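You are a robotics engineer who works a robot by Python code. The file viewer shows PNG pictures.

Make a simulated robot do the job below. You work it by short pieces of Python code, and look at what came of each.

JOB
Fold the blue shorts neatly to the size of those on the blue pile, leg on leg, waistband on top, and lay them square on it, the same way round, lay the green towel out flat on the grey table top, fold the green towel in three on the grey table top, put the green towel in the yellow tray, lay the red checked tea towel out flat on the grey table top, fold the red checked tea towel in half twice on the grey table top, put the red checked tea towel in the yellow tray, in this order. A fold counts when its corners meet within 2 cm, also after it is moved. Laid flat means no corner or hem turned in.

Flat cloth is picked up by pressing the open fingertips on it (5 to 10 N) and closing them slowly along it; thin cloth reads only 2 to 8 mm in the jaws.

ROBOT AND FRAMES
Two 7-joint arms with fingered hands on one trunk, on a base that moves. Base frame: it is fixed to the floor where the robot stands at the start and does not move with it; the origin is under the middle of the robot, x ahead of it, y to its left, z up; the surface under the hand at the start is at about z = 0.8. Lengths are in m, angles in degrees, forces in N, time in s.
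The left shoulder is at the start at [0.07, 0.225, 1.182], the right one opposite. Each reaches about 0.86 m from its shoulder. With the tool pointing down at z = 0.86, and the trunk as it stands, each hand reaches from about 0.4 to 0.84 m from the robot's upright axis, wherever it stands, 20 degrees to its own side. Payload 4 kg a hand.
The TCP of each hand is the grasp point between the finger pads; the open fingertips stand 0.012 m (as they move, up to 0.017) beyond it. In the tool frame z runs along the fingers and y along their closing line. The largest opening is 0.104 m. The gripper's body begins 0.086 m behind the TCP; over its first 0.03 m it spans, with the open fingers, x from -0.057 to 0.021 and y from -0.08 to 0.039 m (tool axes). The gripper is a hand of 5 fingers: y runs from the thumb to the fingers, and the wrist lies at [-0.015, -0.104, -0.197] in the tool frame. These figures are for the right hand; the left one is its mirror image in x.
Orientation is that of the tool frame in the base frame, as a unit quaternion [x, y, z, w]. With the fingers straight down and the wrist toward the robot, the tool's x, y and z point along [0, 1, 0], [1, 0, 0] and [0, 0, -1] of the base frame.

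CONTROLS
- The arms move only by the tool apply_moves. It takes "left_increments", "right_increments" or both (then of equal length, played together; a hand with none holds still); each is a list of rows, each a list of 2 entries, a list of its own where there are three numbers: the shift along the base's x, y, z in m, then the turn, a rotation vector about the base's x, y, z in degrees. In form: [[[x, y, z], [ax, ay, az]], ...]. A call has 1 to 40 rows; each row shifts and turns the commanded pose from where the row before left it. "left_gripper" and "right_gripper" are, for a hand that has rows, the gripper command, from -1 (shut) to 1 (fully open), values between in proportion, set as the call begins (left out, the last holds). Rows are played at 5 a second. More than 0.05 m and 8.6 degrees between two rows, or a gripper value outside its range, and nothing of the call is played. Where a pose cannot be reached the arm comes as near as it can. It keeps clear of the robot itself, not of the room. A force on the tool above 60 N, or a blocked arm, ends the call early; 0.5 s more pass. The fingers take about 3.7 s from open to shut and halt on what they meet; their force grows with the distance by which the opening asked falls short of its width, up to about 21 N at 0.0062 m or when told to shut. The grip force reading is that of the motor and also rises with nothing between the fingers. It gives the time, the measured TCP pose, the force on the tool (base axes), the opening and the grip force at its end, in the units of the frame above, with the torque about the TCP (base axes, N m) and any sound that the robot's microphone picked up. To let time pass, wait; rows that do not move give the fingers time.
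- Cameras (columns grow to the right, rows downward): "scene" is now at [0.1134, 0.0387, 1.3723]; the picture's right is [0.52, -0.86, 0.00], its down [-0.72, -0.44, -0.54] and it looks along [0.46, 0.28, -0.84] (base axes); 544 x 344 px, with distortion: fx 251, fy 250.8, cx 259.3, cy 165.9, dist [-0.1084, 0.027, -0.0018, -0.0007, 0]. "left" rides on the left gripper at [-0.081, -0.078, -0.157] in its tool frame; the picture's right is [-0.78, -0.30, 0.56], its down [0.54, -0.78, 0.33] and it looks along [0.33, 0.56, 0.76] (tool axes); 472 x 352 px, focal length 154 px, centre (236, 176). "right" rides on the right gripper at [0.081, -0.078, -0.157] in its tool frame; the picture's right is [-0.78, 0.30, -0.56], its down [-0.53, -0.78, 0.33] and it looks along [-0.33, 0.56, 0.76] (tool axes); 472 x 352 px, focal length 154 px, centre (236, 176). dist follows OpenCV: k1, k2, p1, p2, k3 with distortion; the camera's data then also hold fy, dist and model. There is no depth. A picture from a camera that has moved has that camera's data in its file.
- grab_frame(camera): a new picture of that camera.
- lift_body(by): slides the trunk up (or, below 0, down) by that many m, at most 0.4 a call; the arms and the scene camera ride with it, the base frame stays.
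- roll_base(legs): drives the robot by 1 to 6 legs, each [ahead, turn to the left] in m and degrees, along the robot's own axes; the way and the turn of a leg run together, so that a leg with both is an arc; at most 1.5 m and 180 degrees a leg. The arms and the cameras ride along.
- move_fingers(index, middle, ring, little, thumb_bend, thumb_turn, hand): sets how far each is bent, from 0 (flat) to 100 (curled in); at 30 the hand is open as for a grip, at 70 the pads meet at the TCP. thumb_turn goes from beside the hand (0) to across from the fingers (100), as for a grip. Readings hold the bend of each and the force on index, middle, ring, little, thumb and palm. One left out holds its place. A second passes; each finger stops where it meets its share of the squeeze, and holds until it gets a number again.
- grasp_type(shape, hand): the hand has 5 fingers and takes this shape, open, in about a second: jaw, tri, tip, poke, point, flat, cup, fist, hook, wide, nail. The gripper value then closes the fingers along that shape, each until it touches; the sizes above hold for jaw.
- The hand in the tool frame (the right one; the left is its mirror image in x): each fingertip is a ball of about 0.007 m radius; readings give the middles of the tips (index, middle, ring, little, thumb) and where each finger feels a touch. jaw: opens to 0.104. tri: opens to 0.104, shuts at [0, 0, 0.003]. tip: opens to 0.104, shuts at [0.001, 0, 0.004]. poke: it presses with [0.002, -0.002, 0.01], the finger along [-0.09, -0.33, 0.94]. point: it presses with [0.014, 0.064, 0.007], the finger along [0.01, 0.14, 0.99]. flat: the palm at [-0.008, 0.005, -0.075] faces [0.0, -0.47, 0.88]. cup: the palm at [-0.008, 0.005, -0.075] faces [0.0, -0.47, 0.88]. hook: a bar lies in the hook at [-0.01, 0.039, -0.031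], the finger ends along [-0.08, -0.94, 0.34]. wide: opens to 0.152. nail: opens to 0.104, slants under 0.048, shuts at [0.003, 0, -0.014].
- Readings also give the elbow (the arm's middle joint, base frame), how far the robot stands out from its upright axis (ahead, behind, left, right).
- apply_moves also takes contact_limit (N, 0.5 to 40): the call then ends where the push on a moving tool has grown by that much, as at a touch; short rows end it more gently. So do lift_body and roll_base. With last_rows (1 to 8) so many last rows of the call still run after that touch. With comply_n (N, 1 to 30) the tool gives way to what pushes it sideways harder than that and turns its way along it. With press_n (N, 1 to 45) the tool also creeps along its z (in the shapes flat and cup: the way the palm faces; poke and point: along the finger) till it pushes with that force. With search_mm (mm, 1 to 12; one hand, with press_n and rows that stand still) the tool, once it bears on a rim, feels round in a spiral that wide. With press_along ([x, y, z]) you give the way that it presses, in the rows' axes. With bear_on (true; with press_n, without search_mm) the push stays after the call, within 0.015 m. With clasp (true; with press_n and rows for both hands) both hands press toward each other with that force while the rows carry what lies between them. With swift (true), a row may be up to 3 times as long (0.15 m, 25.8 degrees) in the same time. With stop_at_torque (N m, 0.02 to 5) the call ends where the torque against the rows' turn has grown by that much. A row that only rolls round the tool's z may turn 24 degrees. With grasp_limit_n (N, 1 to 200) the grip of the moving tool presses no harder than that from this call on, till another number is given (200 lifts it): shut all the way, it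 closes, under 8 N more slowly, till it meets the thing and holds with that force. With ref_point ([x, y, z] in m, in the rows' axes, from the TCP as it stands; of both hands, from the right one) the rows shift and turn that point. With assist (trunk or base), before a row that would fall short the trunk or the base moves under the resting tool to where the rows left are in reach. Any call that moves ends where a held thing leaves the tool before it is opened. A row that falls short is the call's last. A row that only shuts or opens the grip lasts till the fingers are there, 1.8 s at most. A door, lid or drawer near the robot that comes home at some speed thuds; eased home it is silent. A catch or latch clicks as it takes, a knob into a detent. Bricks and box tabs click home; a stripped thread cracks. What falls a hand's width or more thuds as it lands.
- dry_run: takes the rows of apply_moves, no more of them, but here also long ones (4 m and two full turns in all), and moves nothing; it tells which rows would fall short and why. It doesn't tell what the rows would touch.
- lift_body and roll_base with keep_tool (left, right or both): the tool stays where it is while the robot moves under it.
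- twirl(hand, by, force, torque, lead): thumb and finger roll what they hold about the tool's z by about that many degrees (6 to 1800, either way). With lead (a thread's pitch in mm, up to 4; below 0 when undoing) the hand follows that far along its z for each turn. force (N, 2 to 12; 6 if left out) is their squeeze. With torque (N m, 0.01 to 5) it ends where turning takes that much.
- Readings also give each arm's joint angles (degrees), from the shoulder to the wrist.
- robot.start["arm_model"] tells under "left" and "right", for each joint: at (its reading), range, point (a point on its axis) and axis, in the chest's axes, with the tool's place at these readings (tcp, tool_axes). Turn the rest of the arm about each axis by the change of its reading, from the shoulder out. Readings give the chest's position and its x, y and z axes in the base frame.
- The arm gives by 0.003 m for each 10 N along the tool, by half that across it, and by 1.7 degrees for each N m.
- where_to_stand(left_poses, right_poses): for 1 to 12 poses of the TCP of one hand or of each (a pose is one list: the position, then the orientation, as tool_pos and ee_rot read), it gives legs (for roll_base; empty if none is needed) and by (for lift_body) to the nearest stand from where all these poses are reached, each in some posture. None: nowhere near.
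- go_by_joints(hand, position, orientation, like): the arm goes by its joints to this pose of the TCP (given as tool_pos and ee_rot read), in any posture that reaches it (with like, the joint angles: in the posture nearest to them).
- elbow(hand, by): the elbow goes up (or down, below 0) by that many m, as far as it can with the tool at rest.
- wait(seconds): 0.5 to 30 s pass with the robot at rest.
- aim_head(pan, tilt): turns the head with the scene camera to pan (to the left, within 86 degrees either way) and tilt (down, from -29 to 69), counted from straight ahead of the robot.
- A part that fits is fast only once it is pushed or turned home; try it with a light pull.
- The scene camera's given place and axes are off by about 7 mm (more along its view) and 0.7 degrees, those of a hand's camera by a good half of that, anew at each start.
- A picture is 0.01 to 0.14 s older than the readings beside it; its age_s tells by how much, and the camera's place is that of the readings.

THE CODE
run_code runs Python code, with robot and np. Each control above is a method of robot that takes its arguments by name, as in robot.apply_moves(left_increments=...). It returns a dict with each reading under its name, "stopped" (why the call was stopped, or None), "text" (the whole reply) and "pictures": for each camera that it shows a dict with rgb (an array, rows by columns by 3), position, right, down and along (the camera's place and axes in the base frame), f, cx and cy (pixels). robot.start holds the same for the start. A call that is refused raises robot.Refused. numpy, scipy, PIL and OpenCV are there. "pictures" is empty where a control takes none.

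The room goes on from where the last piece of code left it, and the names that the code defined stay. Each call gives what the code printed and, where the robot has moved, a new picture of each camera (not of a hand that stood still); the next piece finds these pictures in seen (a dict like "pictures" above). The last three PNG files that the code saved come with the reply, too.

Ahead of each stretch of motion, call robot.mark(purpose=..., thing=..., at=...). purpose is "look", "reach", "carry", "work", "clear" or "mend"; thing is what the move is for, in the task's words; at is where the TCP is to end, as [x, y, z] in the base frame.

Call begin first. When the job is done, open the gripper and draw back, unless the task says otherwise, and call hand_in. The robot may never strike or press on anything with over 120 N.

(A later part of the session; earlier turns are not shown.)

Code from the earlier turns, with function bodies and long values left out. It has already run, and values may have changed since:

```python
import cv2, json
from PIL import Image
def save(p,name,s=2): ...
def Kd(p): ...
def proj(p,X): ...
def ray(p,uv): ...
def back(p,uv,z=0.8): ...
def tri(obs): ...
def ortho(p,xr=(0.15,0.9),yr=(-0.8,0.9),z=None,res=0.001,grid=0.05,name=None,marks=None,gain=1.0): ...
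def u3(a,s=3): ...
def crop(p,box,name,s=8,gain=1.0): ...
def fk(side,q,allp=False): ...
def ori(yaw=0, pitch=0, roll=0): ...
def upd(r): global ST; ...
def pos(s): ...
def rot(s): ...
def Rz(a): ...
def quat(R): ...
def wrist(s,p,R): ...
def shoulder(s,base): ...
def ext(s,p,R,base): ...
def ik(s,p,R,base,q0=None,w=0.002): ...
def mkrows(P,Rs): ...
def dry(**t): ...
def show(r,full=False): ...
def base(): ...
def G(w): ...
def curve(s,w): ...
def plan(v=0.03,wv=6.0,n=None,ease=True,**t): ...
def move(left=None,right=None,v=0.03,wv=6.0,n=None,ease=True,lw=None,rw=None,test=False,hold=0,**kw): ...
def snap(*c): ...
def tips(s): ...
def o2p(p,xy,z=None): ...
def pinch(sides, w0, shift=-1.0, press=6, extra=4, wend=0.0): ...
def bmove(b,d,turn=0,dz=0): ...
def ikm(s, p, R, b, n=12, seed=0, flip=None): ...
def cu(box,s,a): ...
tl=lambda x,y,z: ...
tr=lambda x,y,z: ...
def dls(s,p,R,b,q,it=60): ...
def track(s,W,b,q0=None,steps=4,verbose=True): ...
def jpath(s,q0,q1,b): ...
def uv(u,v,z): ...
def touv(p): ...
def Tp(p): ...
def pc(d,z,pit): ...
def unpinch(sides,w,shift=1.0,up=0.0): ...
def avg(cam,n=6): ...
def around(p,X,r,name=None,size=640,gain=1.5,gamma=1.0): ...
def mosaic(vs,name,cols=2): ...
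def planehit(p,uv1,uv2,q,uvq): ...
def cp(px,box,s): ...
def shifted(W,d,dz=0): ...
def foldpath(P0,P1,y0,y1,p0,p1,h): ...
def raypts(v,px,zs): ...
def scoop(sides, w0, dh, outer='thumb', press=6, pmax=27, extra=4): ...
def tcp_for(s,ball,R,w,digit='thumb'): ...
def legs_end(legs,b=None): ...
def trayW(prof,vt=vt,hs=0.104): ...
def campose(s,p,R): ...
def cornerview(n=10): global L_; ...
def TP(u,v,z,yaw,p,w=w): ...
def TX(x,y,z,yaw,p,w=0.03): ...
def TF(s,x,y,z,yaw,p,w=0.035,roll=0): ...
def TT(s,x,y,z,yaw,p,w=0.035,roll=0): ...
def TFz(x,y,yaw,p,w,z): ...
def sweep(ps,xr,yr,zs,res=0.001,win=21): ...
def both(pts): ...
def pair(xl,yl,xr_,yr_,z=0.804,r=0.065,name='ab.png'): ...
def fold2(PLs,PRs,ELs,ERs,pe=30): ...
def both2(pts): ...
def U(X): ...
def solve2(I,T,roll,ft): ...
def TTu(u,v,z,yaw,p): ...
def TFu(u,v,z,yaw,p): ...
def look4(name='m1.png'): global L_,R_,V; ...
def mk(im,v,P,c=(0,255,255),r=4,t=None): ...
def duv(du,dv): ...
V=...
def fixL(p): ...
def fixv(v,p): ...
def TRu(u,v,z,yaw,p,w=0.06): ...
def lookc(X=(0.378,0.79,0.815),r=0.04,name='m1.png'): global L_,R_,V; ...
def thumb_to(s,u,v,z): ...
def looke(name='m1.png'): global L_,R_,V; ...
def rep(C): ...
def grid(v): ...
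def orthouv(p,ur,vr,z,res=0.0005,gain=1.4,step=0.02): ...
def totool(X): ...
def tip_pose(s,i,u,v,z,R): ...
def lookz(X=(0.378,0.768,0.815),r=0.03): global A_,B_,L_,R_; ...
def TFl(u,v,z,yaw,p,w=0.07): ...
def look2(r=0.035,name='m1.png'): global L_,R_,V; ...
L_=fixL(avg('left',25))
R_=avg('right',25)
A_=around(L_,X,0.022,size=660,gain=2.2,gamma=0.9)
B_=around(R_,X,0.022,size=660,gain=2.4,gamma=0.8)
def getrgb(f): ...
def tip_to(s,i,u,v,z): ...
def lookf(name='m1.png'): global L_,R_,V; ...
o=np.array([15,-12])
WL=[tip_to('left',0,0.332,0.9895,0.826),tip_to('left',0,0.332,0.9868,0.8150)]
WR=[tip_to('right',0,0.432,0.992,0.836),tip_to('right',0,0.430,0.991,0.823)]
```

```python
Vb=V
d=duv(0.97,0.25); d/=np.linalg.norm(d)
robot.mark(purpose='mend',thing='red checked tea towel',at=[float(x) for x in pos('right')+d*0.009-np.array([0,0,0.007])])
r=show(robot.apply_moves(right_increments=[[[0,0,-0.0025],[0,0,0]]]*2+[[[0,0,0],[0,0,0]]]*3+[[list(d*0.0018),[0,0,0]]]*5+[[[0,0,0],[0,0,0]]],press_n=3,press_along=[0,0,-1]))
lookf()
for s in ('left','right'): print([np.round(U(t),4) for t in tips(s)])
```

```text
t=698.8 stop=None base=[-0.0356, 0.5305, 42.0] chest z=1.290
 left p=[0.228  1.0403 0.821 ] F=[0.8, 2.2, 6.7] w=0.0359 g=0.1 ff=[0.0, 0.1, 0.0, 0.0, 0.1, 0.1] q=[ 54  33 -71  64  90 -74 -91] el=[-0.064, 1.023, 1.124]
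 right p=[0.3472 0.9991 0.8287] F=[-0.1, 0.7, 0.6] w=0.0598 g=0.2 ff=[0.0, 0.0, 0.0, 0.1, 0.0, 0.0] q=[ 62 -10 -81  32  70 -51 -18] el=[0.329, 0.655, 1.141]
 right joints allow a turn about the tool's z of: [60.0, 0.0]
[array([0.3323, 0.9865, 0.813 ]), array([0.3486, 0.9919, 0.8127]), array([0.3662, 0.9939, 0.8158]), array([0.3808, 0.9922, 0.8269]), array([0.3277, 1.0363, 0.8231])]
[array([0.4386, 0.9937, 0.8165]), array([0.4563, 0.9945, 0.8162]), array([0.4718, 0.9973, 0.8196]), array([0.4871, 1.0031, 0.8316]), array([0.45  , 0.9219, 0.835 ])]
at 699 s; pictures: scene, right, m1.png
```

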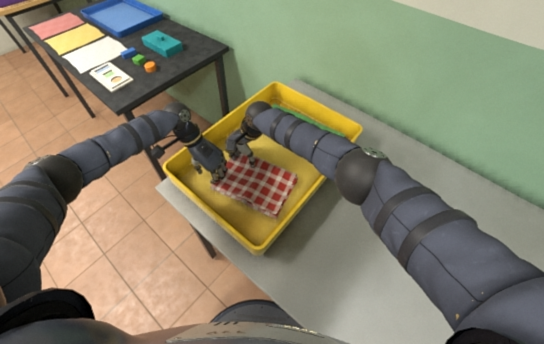

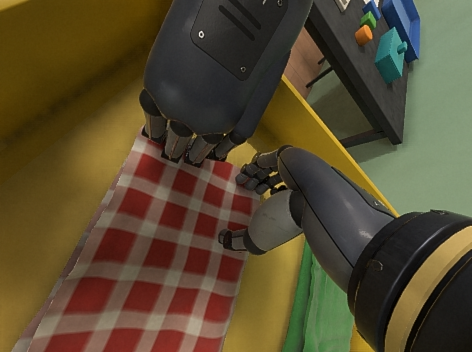

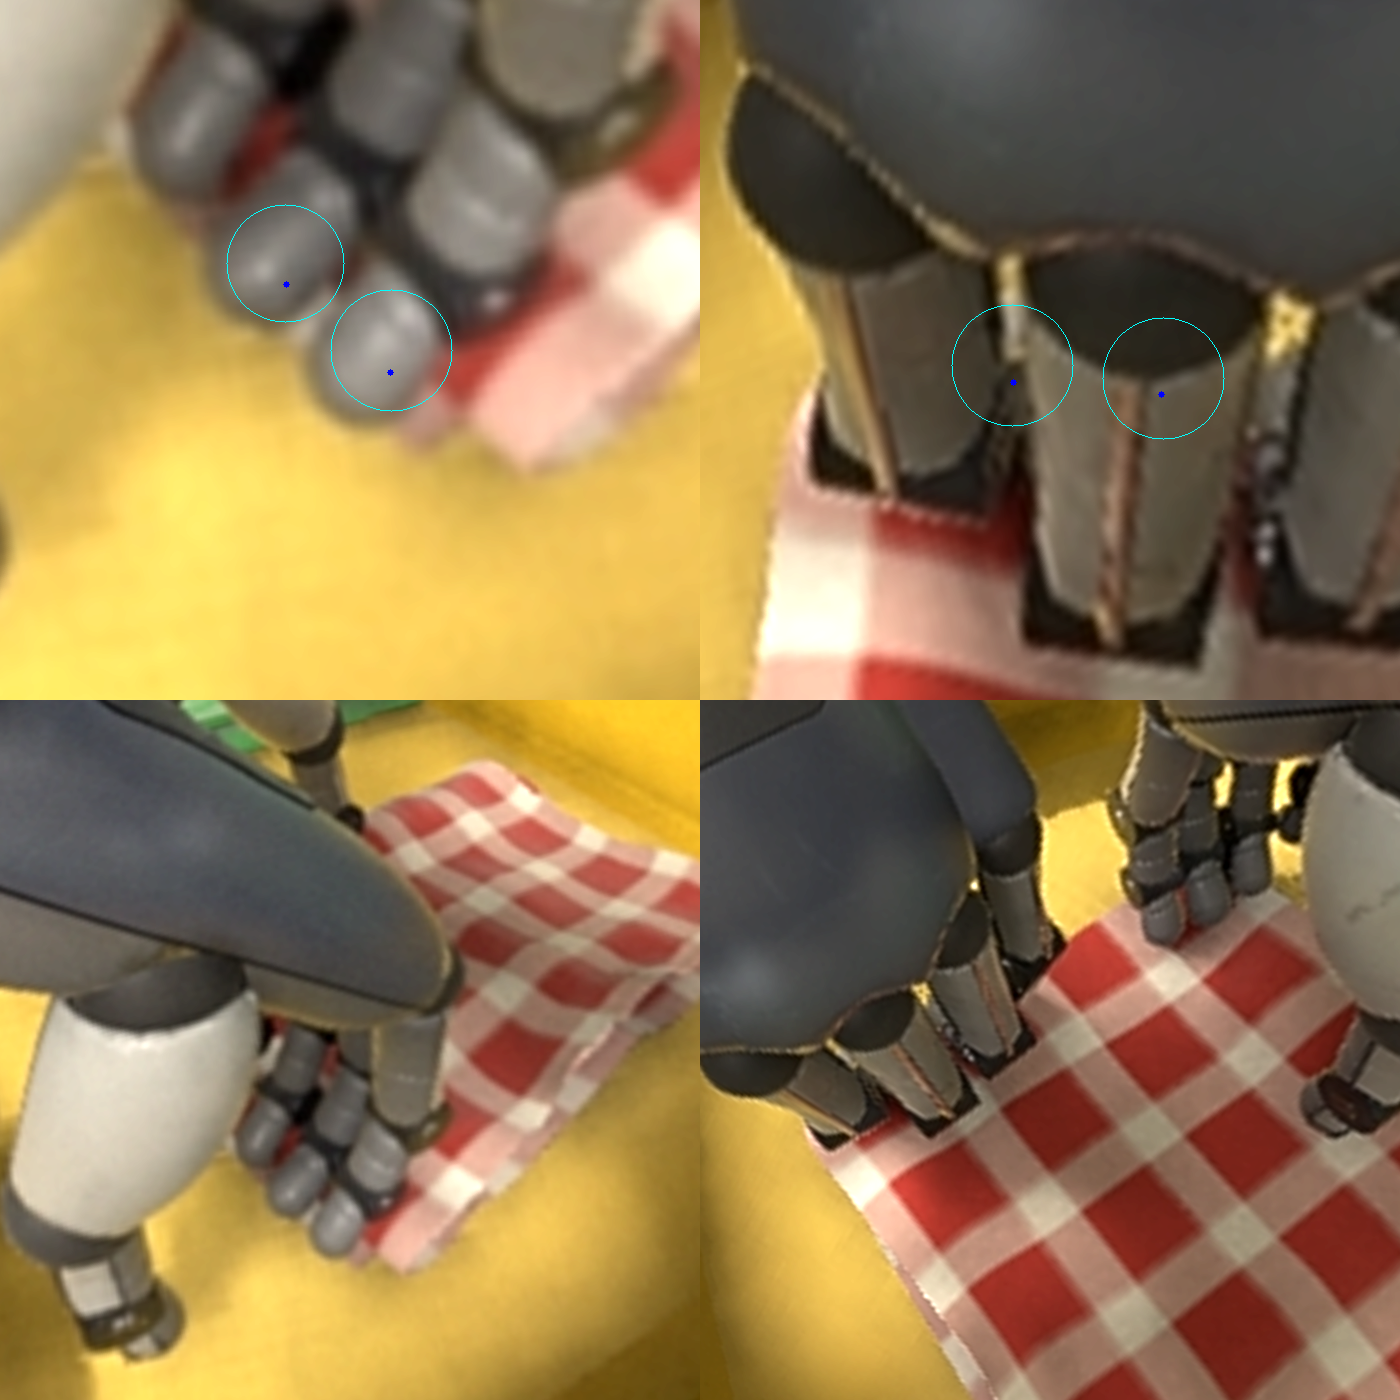

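```python
robot.mark(purpose='mend',thing='red checked tea towel',at=[float(x) for x in pos('right')+d*0.003])
r=show(robot.apply_moves(right_increments=[[[0,0,-0.0005],[0,0,0]]]+[[list(d*0.001),[0,0,0]]]*3+[[[0,0,0],[0,0,0]]]*2,press_n=3,press_along=[0,0,-1]))
WL=[tip_to('left',0,0.331,0.991,0.826),tip_to('left',0,0.332,1.008,0.862)]
robot.mark(purpose='clear',thing='red checked tea towel',at=[float(x) for x in WL[-1][0]])
move(left=WL,n=6,hold=1)
lookf()
for s in ('left','right'): print([np.round(U(t),4) for t in tips(s)])
```

```text
t=700.5 stop=None base=[-0.0356, 0.5305, 42.0] chest z=1.290
 left p=[0.2277 1.0396 0.8222] F=[0.6, 1.9, 8.6] w=0.0333 g=0.2 ff=[0.0, 0.1, 0.1, 0.0, 0.0, 0.0] q=[ 54  33 -71  64  90 -74 -91] el=[-0.064, 1.023, 1.125]
 right p=[0.3491 0.9996 0.8261] F=[-1.3, -0.1, 3.0] w=0.0595 g=0.1 ff=[0.1, 0.0, 0.0, 0.0, 0.0, 0.0] q=[ 62 -11 -81  30  71 -51 -20] el=[0.325, 0.657, 1.14]
 right joints allow a turn about the tool's z of: [60.0, 0.0]
t=702.1 stop=None base=[-0.0356, 0.5305, 42.0] chest z=1.290
 left p=[0.2256 1.0599 0.868 ] F=[1.3, 0.4, 0.6] w=0.0359 g=0.0 ff=[0.0, 0.0, 0.0, 0.0, 0.0, 0.0] q=[ 57  35 -69  67  91 -79 -90] el=[-0.071, 1.035, 1.144]
 right p=[0.3501 1.0001 0.8261] F=[-0.4, -0.1, 2.8] w=0.0598 g=0.1 ff=[0.0, 0.0, 0.0, 0.0, 0.0, 0.0] q=[ 62 -11 -81  30  71 -51 -20] el=[0.325, 0.658, 1.141]
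 left joints allow a turn about the tool's z of: [90.0, -200.0]
[array([0.3317, 1.0071, 0.8587]), array([0.3489, 1.0111, 0.8596]), array([0.3658, 1.0136, 0.8629]), array([0.3804, 1.012 , 0.874 ]), array([0.3273, 1.056 , 0.8701])]
[array([0.4416, 0.9944, 0.8139]), array([0.4592, 0.9952, 0.8136]), array([0.4755, 0.9973, 0.8167]), array([0.49  , 1.0038, 0.8291]), array([0.453 , 0.9226, 0.8324])]
at 702 s; pictures: scene, left, m1.png
```

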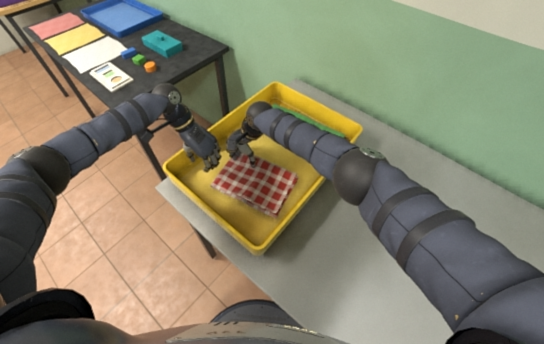

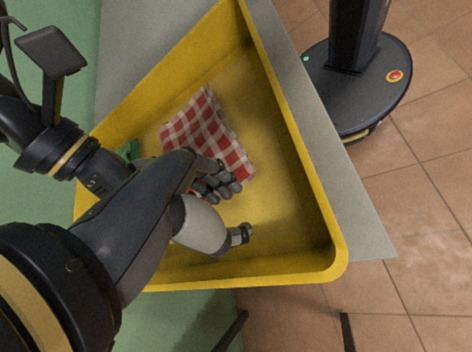

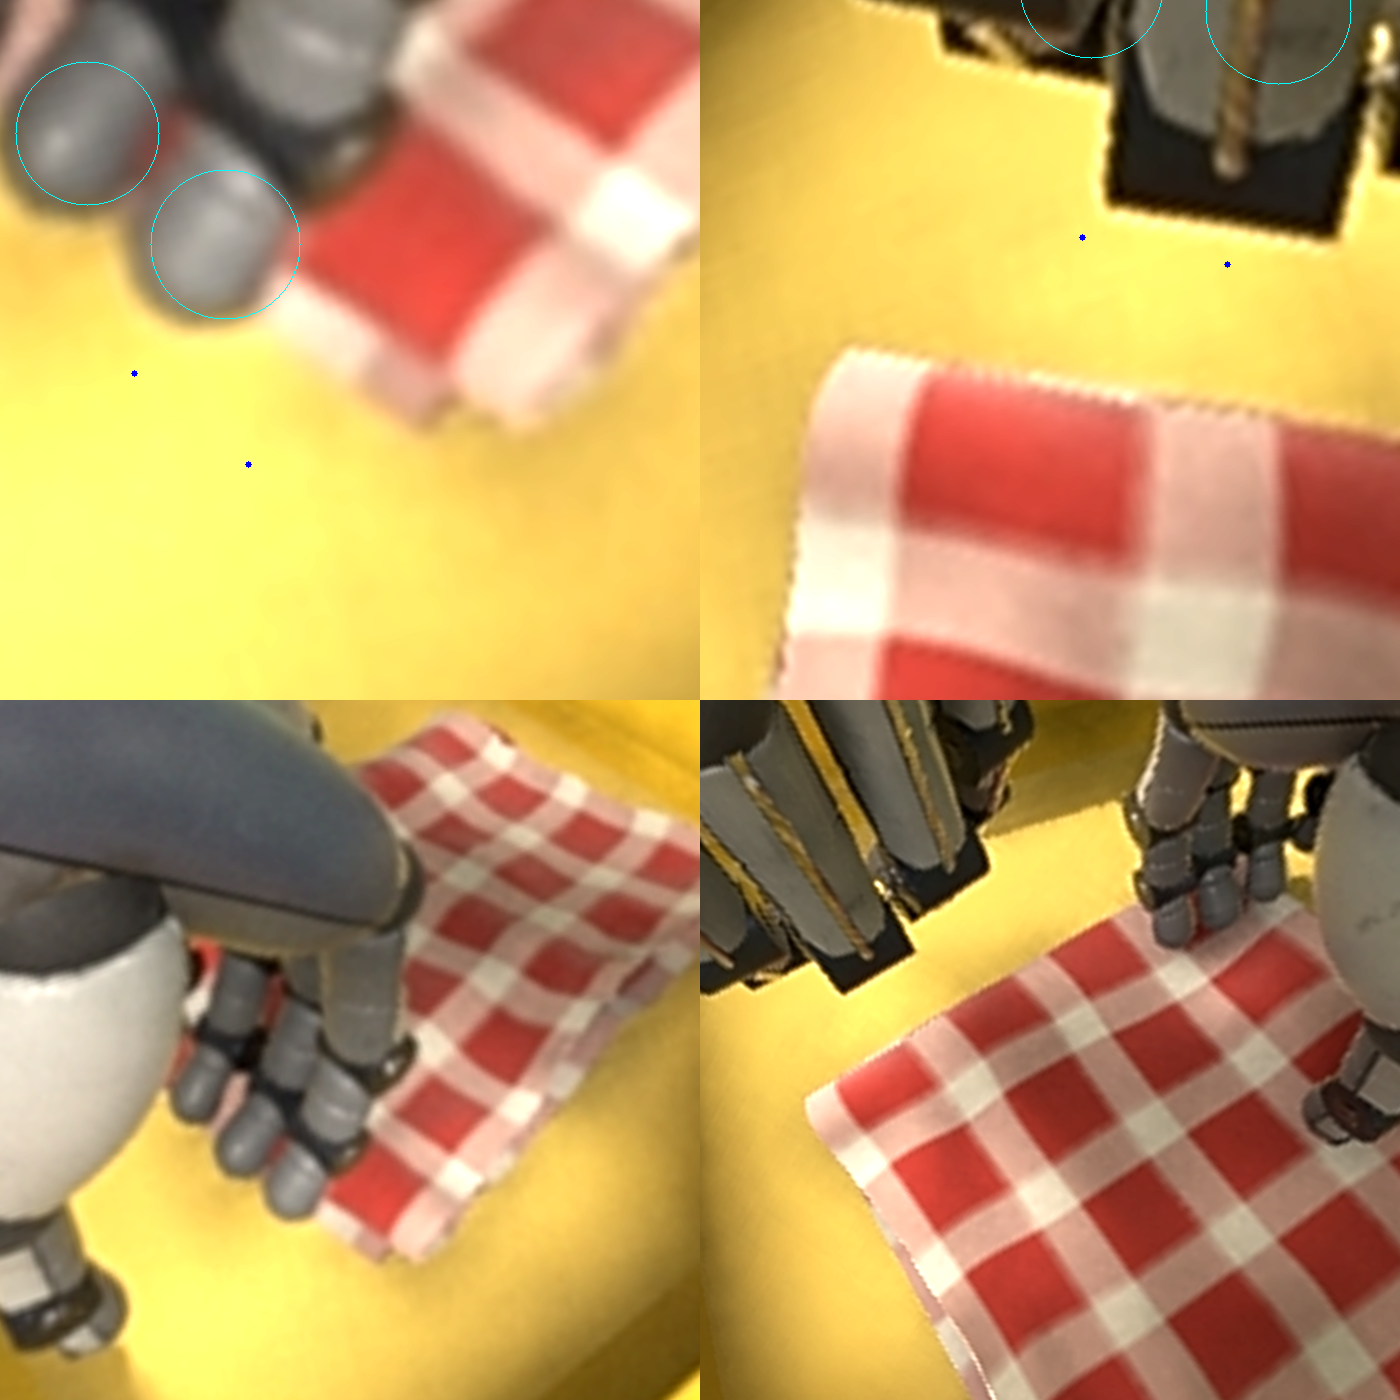

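```python
WR=[tip_to('right',0,0.4416,0.9944,0.832),TFu(0.44,0.96,0.868,98,-8),TFu(0.425,0.875,0.885,92,4)]
move(right=WR,n=10,test=True)
robot.mark(purpose='clear',thing='red checked tea towel',at=[float(x) for x in WR[-1][0]])
move(right=WR,n=10,hold=1)
lookz(X=(0.368,0.76,0.815),r=0.028)
v1=around(L_,np.array(uv(0.335,0.99,0.812)),0.04,size=700,gain=1.6); v2=around(R_,np.array(uv(0.42,0.86,0.812)),0.17,size=700,gain=1.6)
mosaic([v1,v2],'m1.png',cols=2)
print(np.round(U(L_['position']),3),np.round(U(R_['position']),3))
```

```text
10 rows: every row is in reach
t=704.5 stop=None base=[-0.0356, 0.5305, 42.0] chest z=1.290
 left p=[0.2263 1.0599 0.8676] F=[1.2, 0.5, 0.8] w=0.0359 g=0.0 ff=[0.0, 0.0, 0.0, 0.0, 0.0, 0.0] q=[ 57  35 -69  66  91 -79 -90] el=[-0.071, 1.035, 1.144]
 right p=[0.3325 0.8756 0.8852] F=[0.7, 0.9, -0.4] w=0.0598 g=0.0 ff=[0.1, 0.0, 0.0, 0.0, 0.0, 0.1] q=[ 53  28 -81  98  42 -47  24] el=[0.44, 0.464, 1.113]
 right joints allow a turn about the tool's z of: [110.0, -170.0]
[0.244 1.057 1.037] [0.333 0.755 1.037]
at 705 s; pictures: scene, right, z.png, m1.png
```

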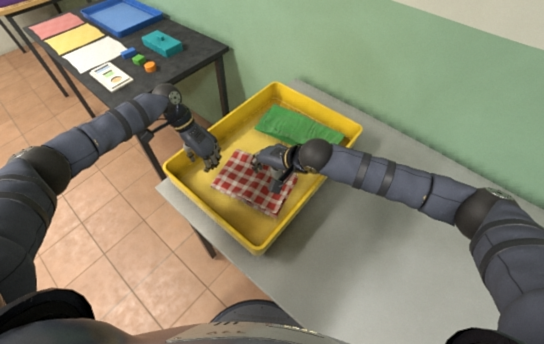

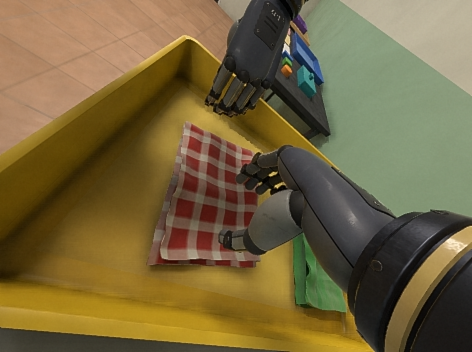

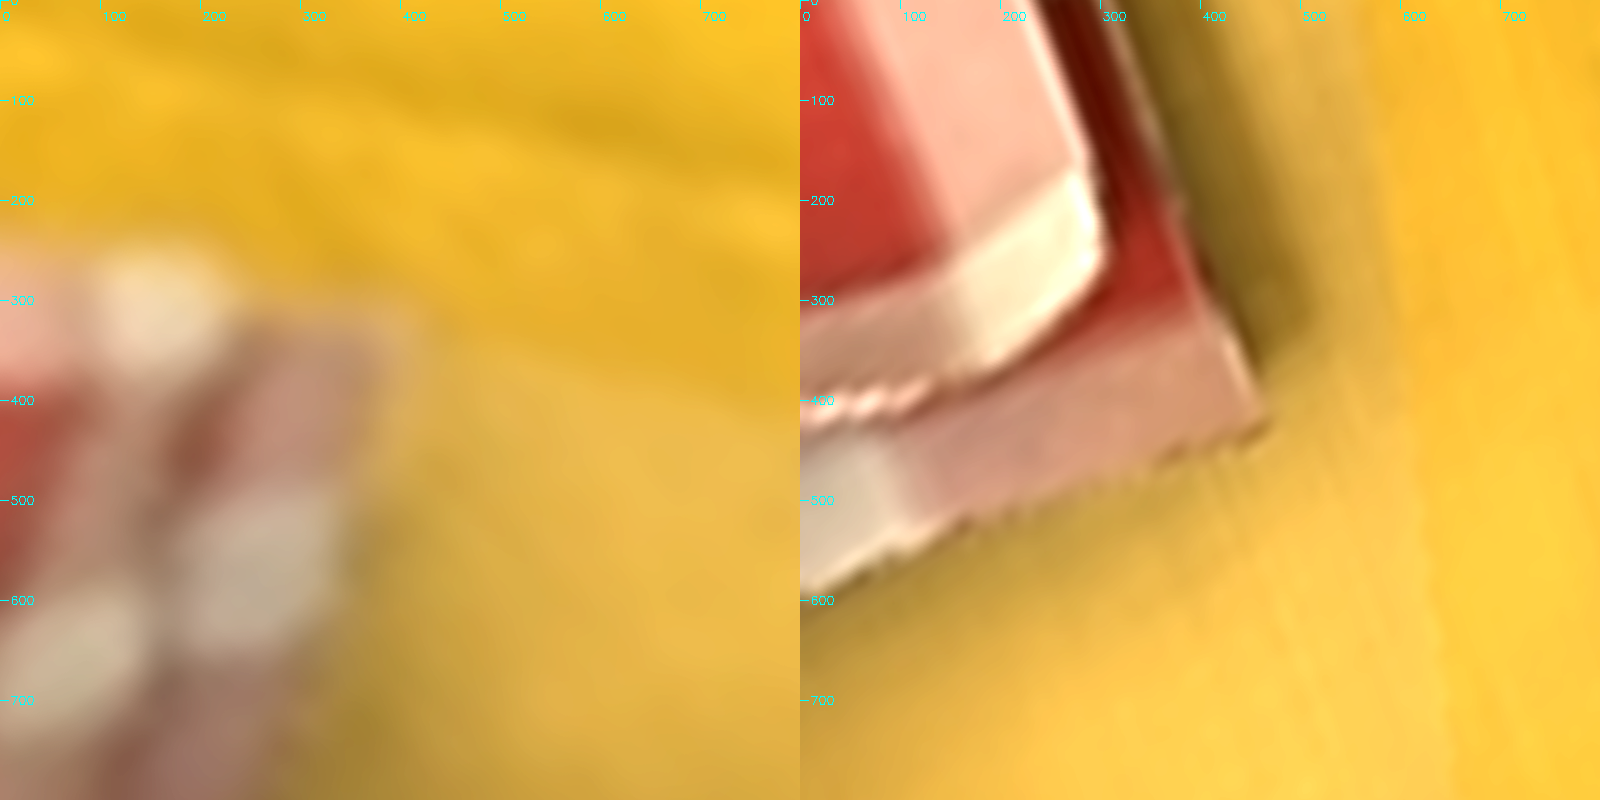

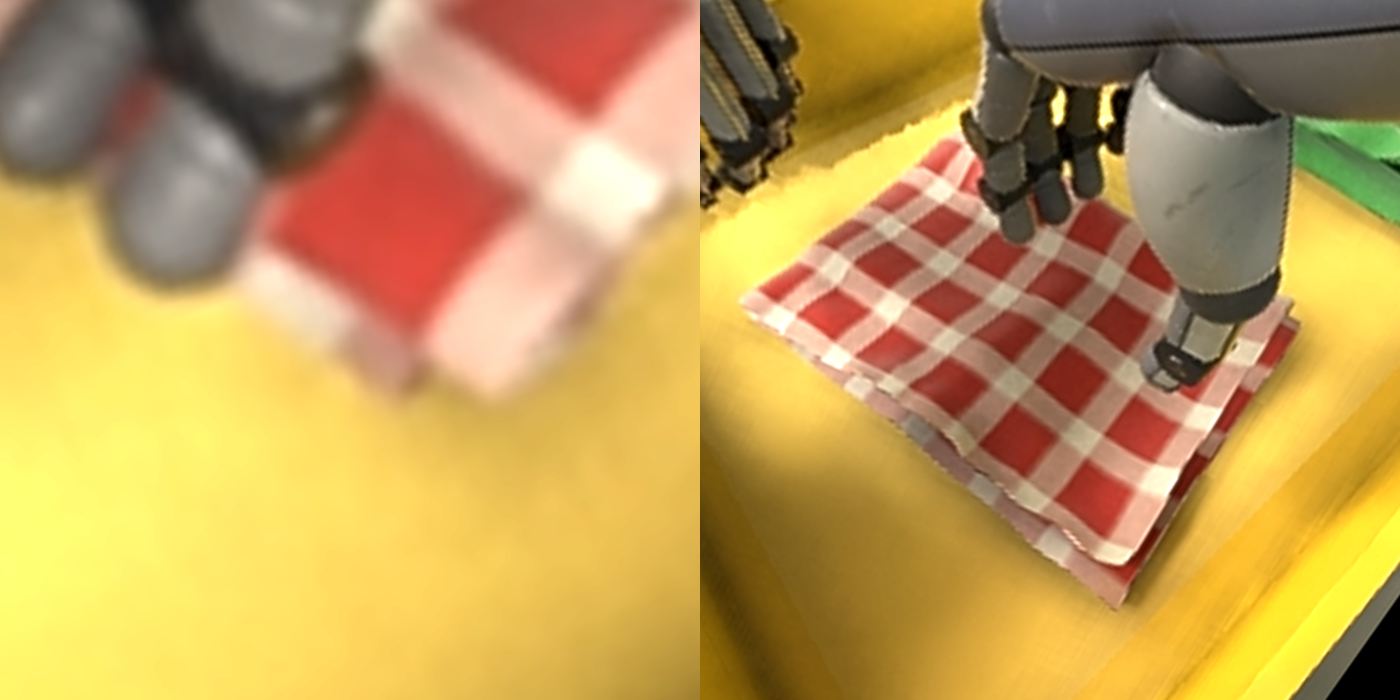

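```python
C={}
for nm,a,b in [('c',(425,305),(470,425)),('d',(225,270),(305,270))]:
    X,e=tri([(A_,a),(B_,b)]); C[nm]=U(X); print(e)
rep(C)
for nm,px,z in [('c',(470,425),0.8135),('d',(305,270),0.821)]: print(nm,np.round(U(back(B_,[px],z)[0]),4))
S_=avg('scene',16)
Image.fromarray(np.hstack([around(S_,np.array(uv(0.68,0.915,0.815)),0.19,size=800,gain=1.3)['rgb'],around(R_,np.array(uv(0.66,0.80,0.815)),0.1,size=800,gain=1.7)['rgb']])).save('z.png')
```

```text
[np.float64(0.0014718307690341846), np.float64(0.0014718307690341015)]
[np.float64(0.0015068334352133794), np.float64(0.001506833435213219)]
c [0.3665 0.756  0.8204]
d [0.3772 0.7659 0.8265]
cd plan 1.5 3D 1.6 | 
c [0.366  0.7556 0.8135]
d [0.3769 0.7657 0.821 ]
at 705 s; pictures: z.png
```

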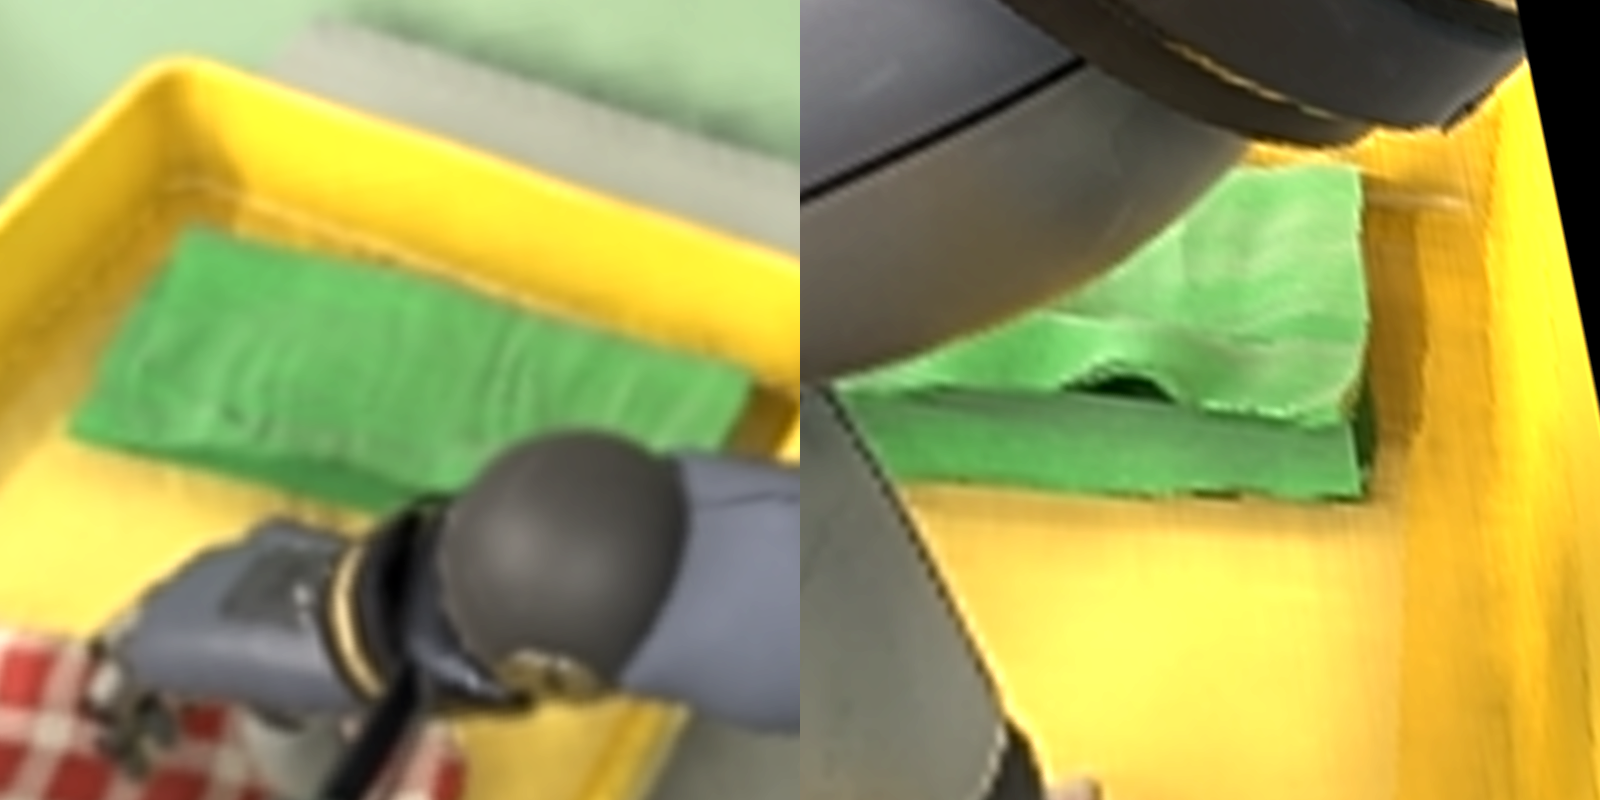

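```python
WL=[(np.array([0.222,1.05,0.94]),ori(-62,-8)),(np.array([0.14,1.02,1.02]),ori(-20,0))]
WR=[(np.array([0.335,0.83,0.95]),ori(85,2)),(np.array([0.37,0.66,1.02]),ori(60,0))]
tx=move(left=WL,right=WR,n=14,test=True)
if 'every row is in reach' in tx:
    robot.mark(purpose='clear',thing='red checked tea towel',at=[0.37,0.66,1.02])
    move(left=WL,right=WR,n=14,lw=0.104,rw=0.104)
    S_=avg('scene',16)
    Image.fromarray(around(S_,np.array(uv(0.52,0.91,0.815)),0.28,size=1000,gain=1.25)['rgb']).save('z.png')
```

```text
14 rows: every row is in reach
t=707.9 stop=None base=[-0.0356, 0.5305, 42.0] chest z=1.290
 left p=[0.1404 1.0197 1.0195] F=[0.3, 0.9, 0.2] w=0.0970 g=0.0 ff=[0.0, 0.0, 0.0, 0.0, 0.1, 0.0] q=[ 50  71 -56 115  92 -57 -26] el=[-0.261, 1.041, 1.219]
 right p=[0.3715 0.6614 1.019 ] F=[1.0, 1.5, 0.1] w=0.0980 g=0.1 ff=[0.0, 0.0, 0.1, 0.1, 0.0, 0.0] q=[ 50  64 -66 144  39 -75  59] el=[0.455, 0.277, 1.195]
 left joints allow a turn about the tool's z of: [170.0, -160.0] | right joints allow a turn about the tool's z of: [0.0, -240.0]
at 716 s; pictures: scene, right, left, z.png
```

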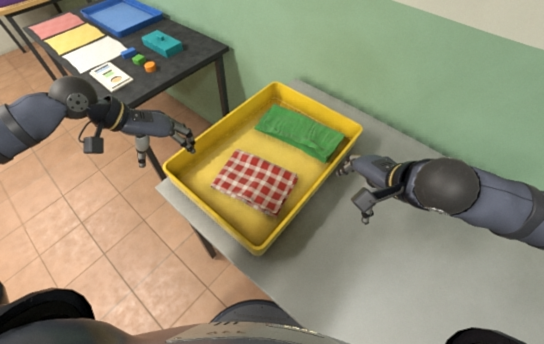

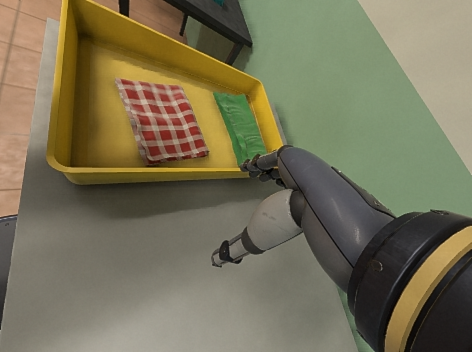

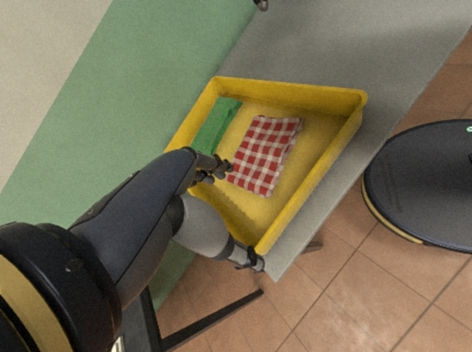

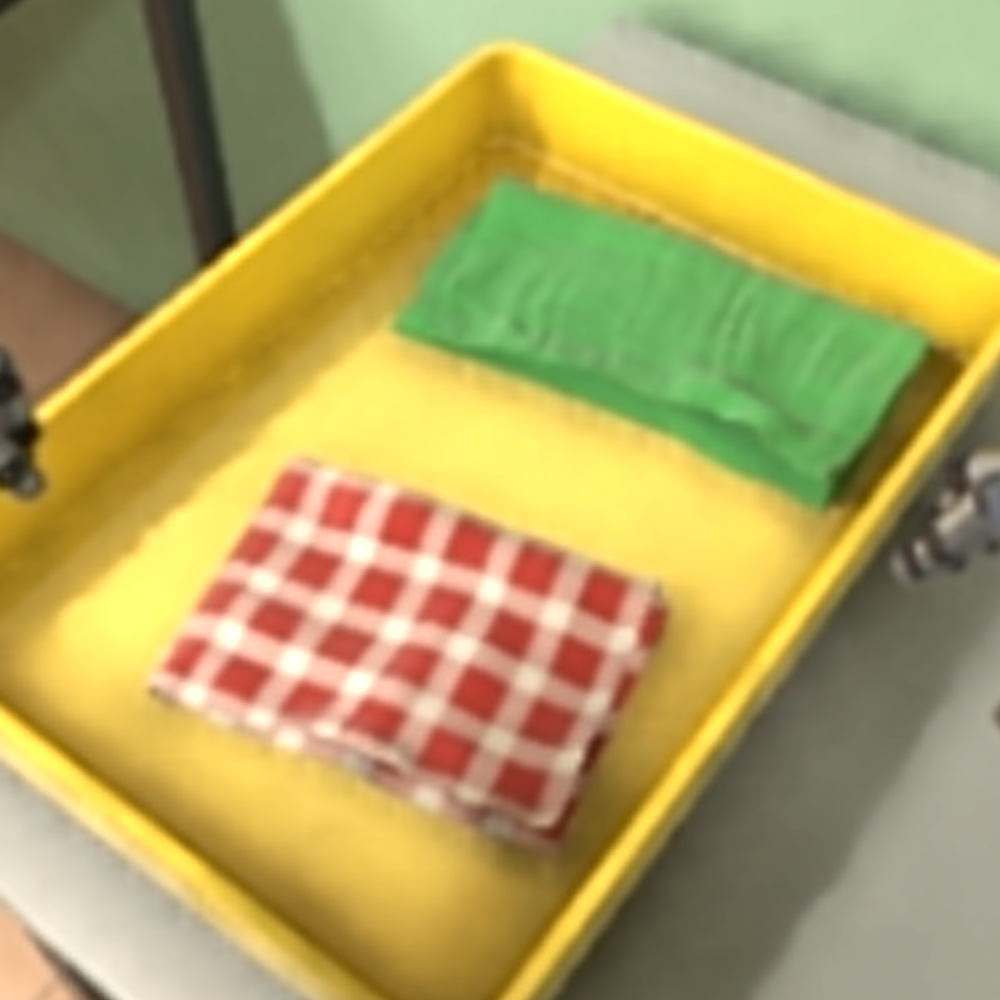

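```python
R_=avg('right',20)
a=around(R_,np.array(uv(0.385,0.77,0.815)),0.04,size=700,gain=1.7)
robot.mark(purpose='look',thing='blue shorts',at=[float(x) for x in pos('right')])
r=show(robot.aim_head(pan=-82,tilt=28))
S_=avg('scene',12)
b=around(S_,np.array([0.55,-0.49,0.83]),0.3,size=700,gain=1.3)
mosaic([a,b],'m1.png',cols=2)
```

```text
t=729.8 stop=None base=[-0.0356, 0.5305, 42.0] chest z=1.290
 left p=[0.1403 1.0196 1.0195] F=[0.4, 0.9, 0.2] w=0.0970 g=0.1 ff=[0.1, 0.0, 0.0, 0.1, 0.0, 0.0] q=[ 50  71 -56 115  92 -57 -26] el=[-0.261, 1.041, 1.219]
 right p=[0.3714 0.6614 1.019 ] F=[1.0, 1.4, 0.2] w=0.0980 g=0.0 ff=[0.1, 0.0, 0.0, 0.0, 0.0, 0.0] q=[ 50  64 -66 144  39 -75  59] el=[0.455, 0.278, 1.194]
at 736 s; pictures: scene, m1.png
```

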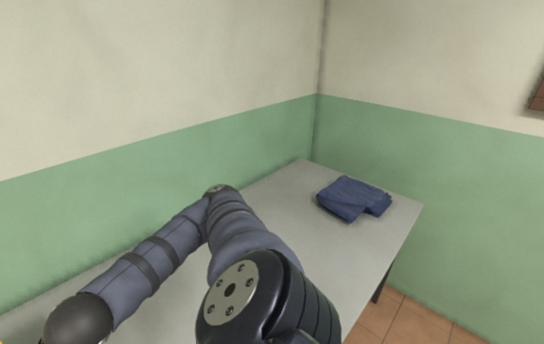

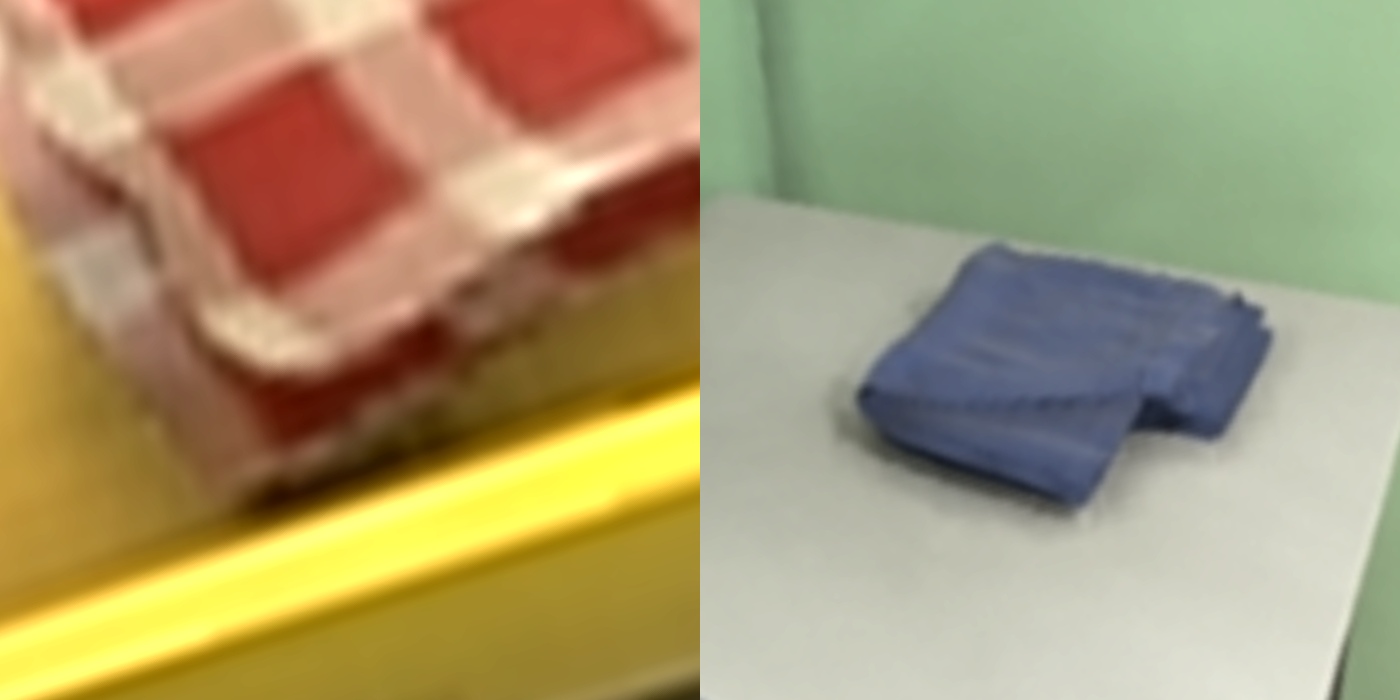

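Request:
hand_in()

```text
Handed in.
```

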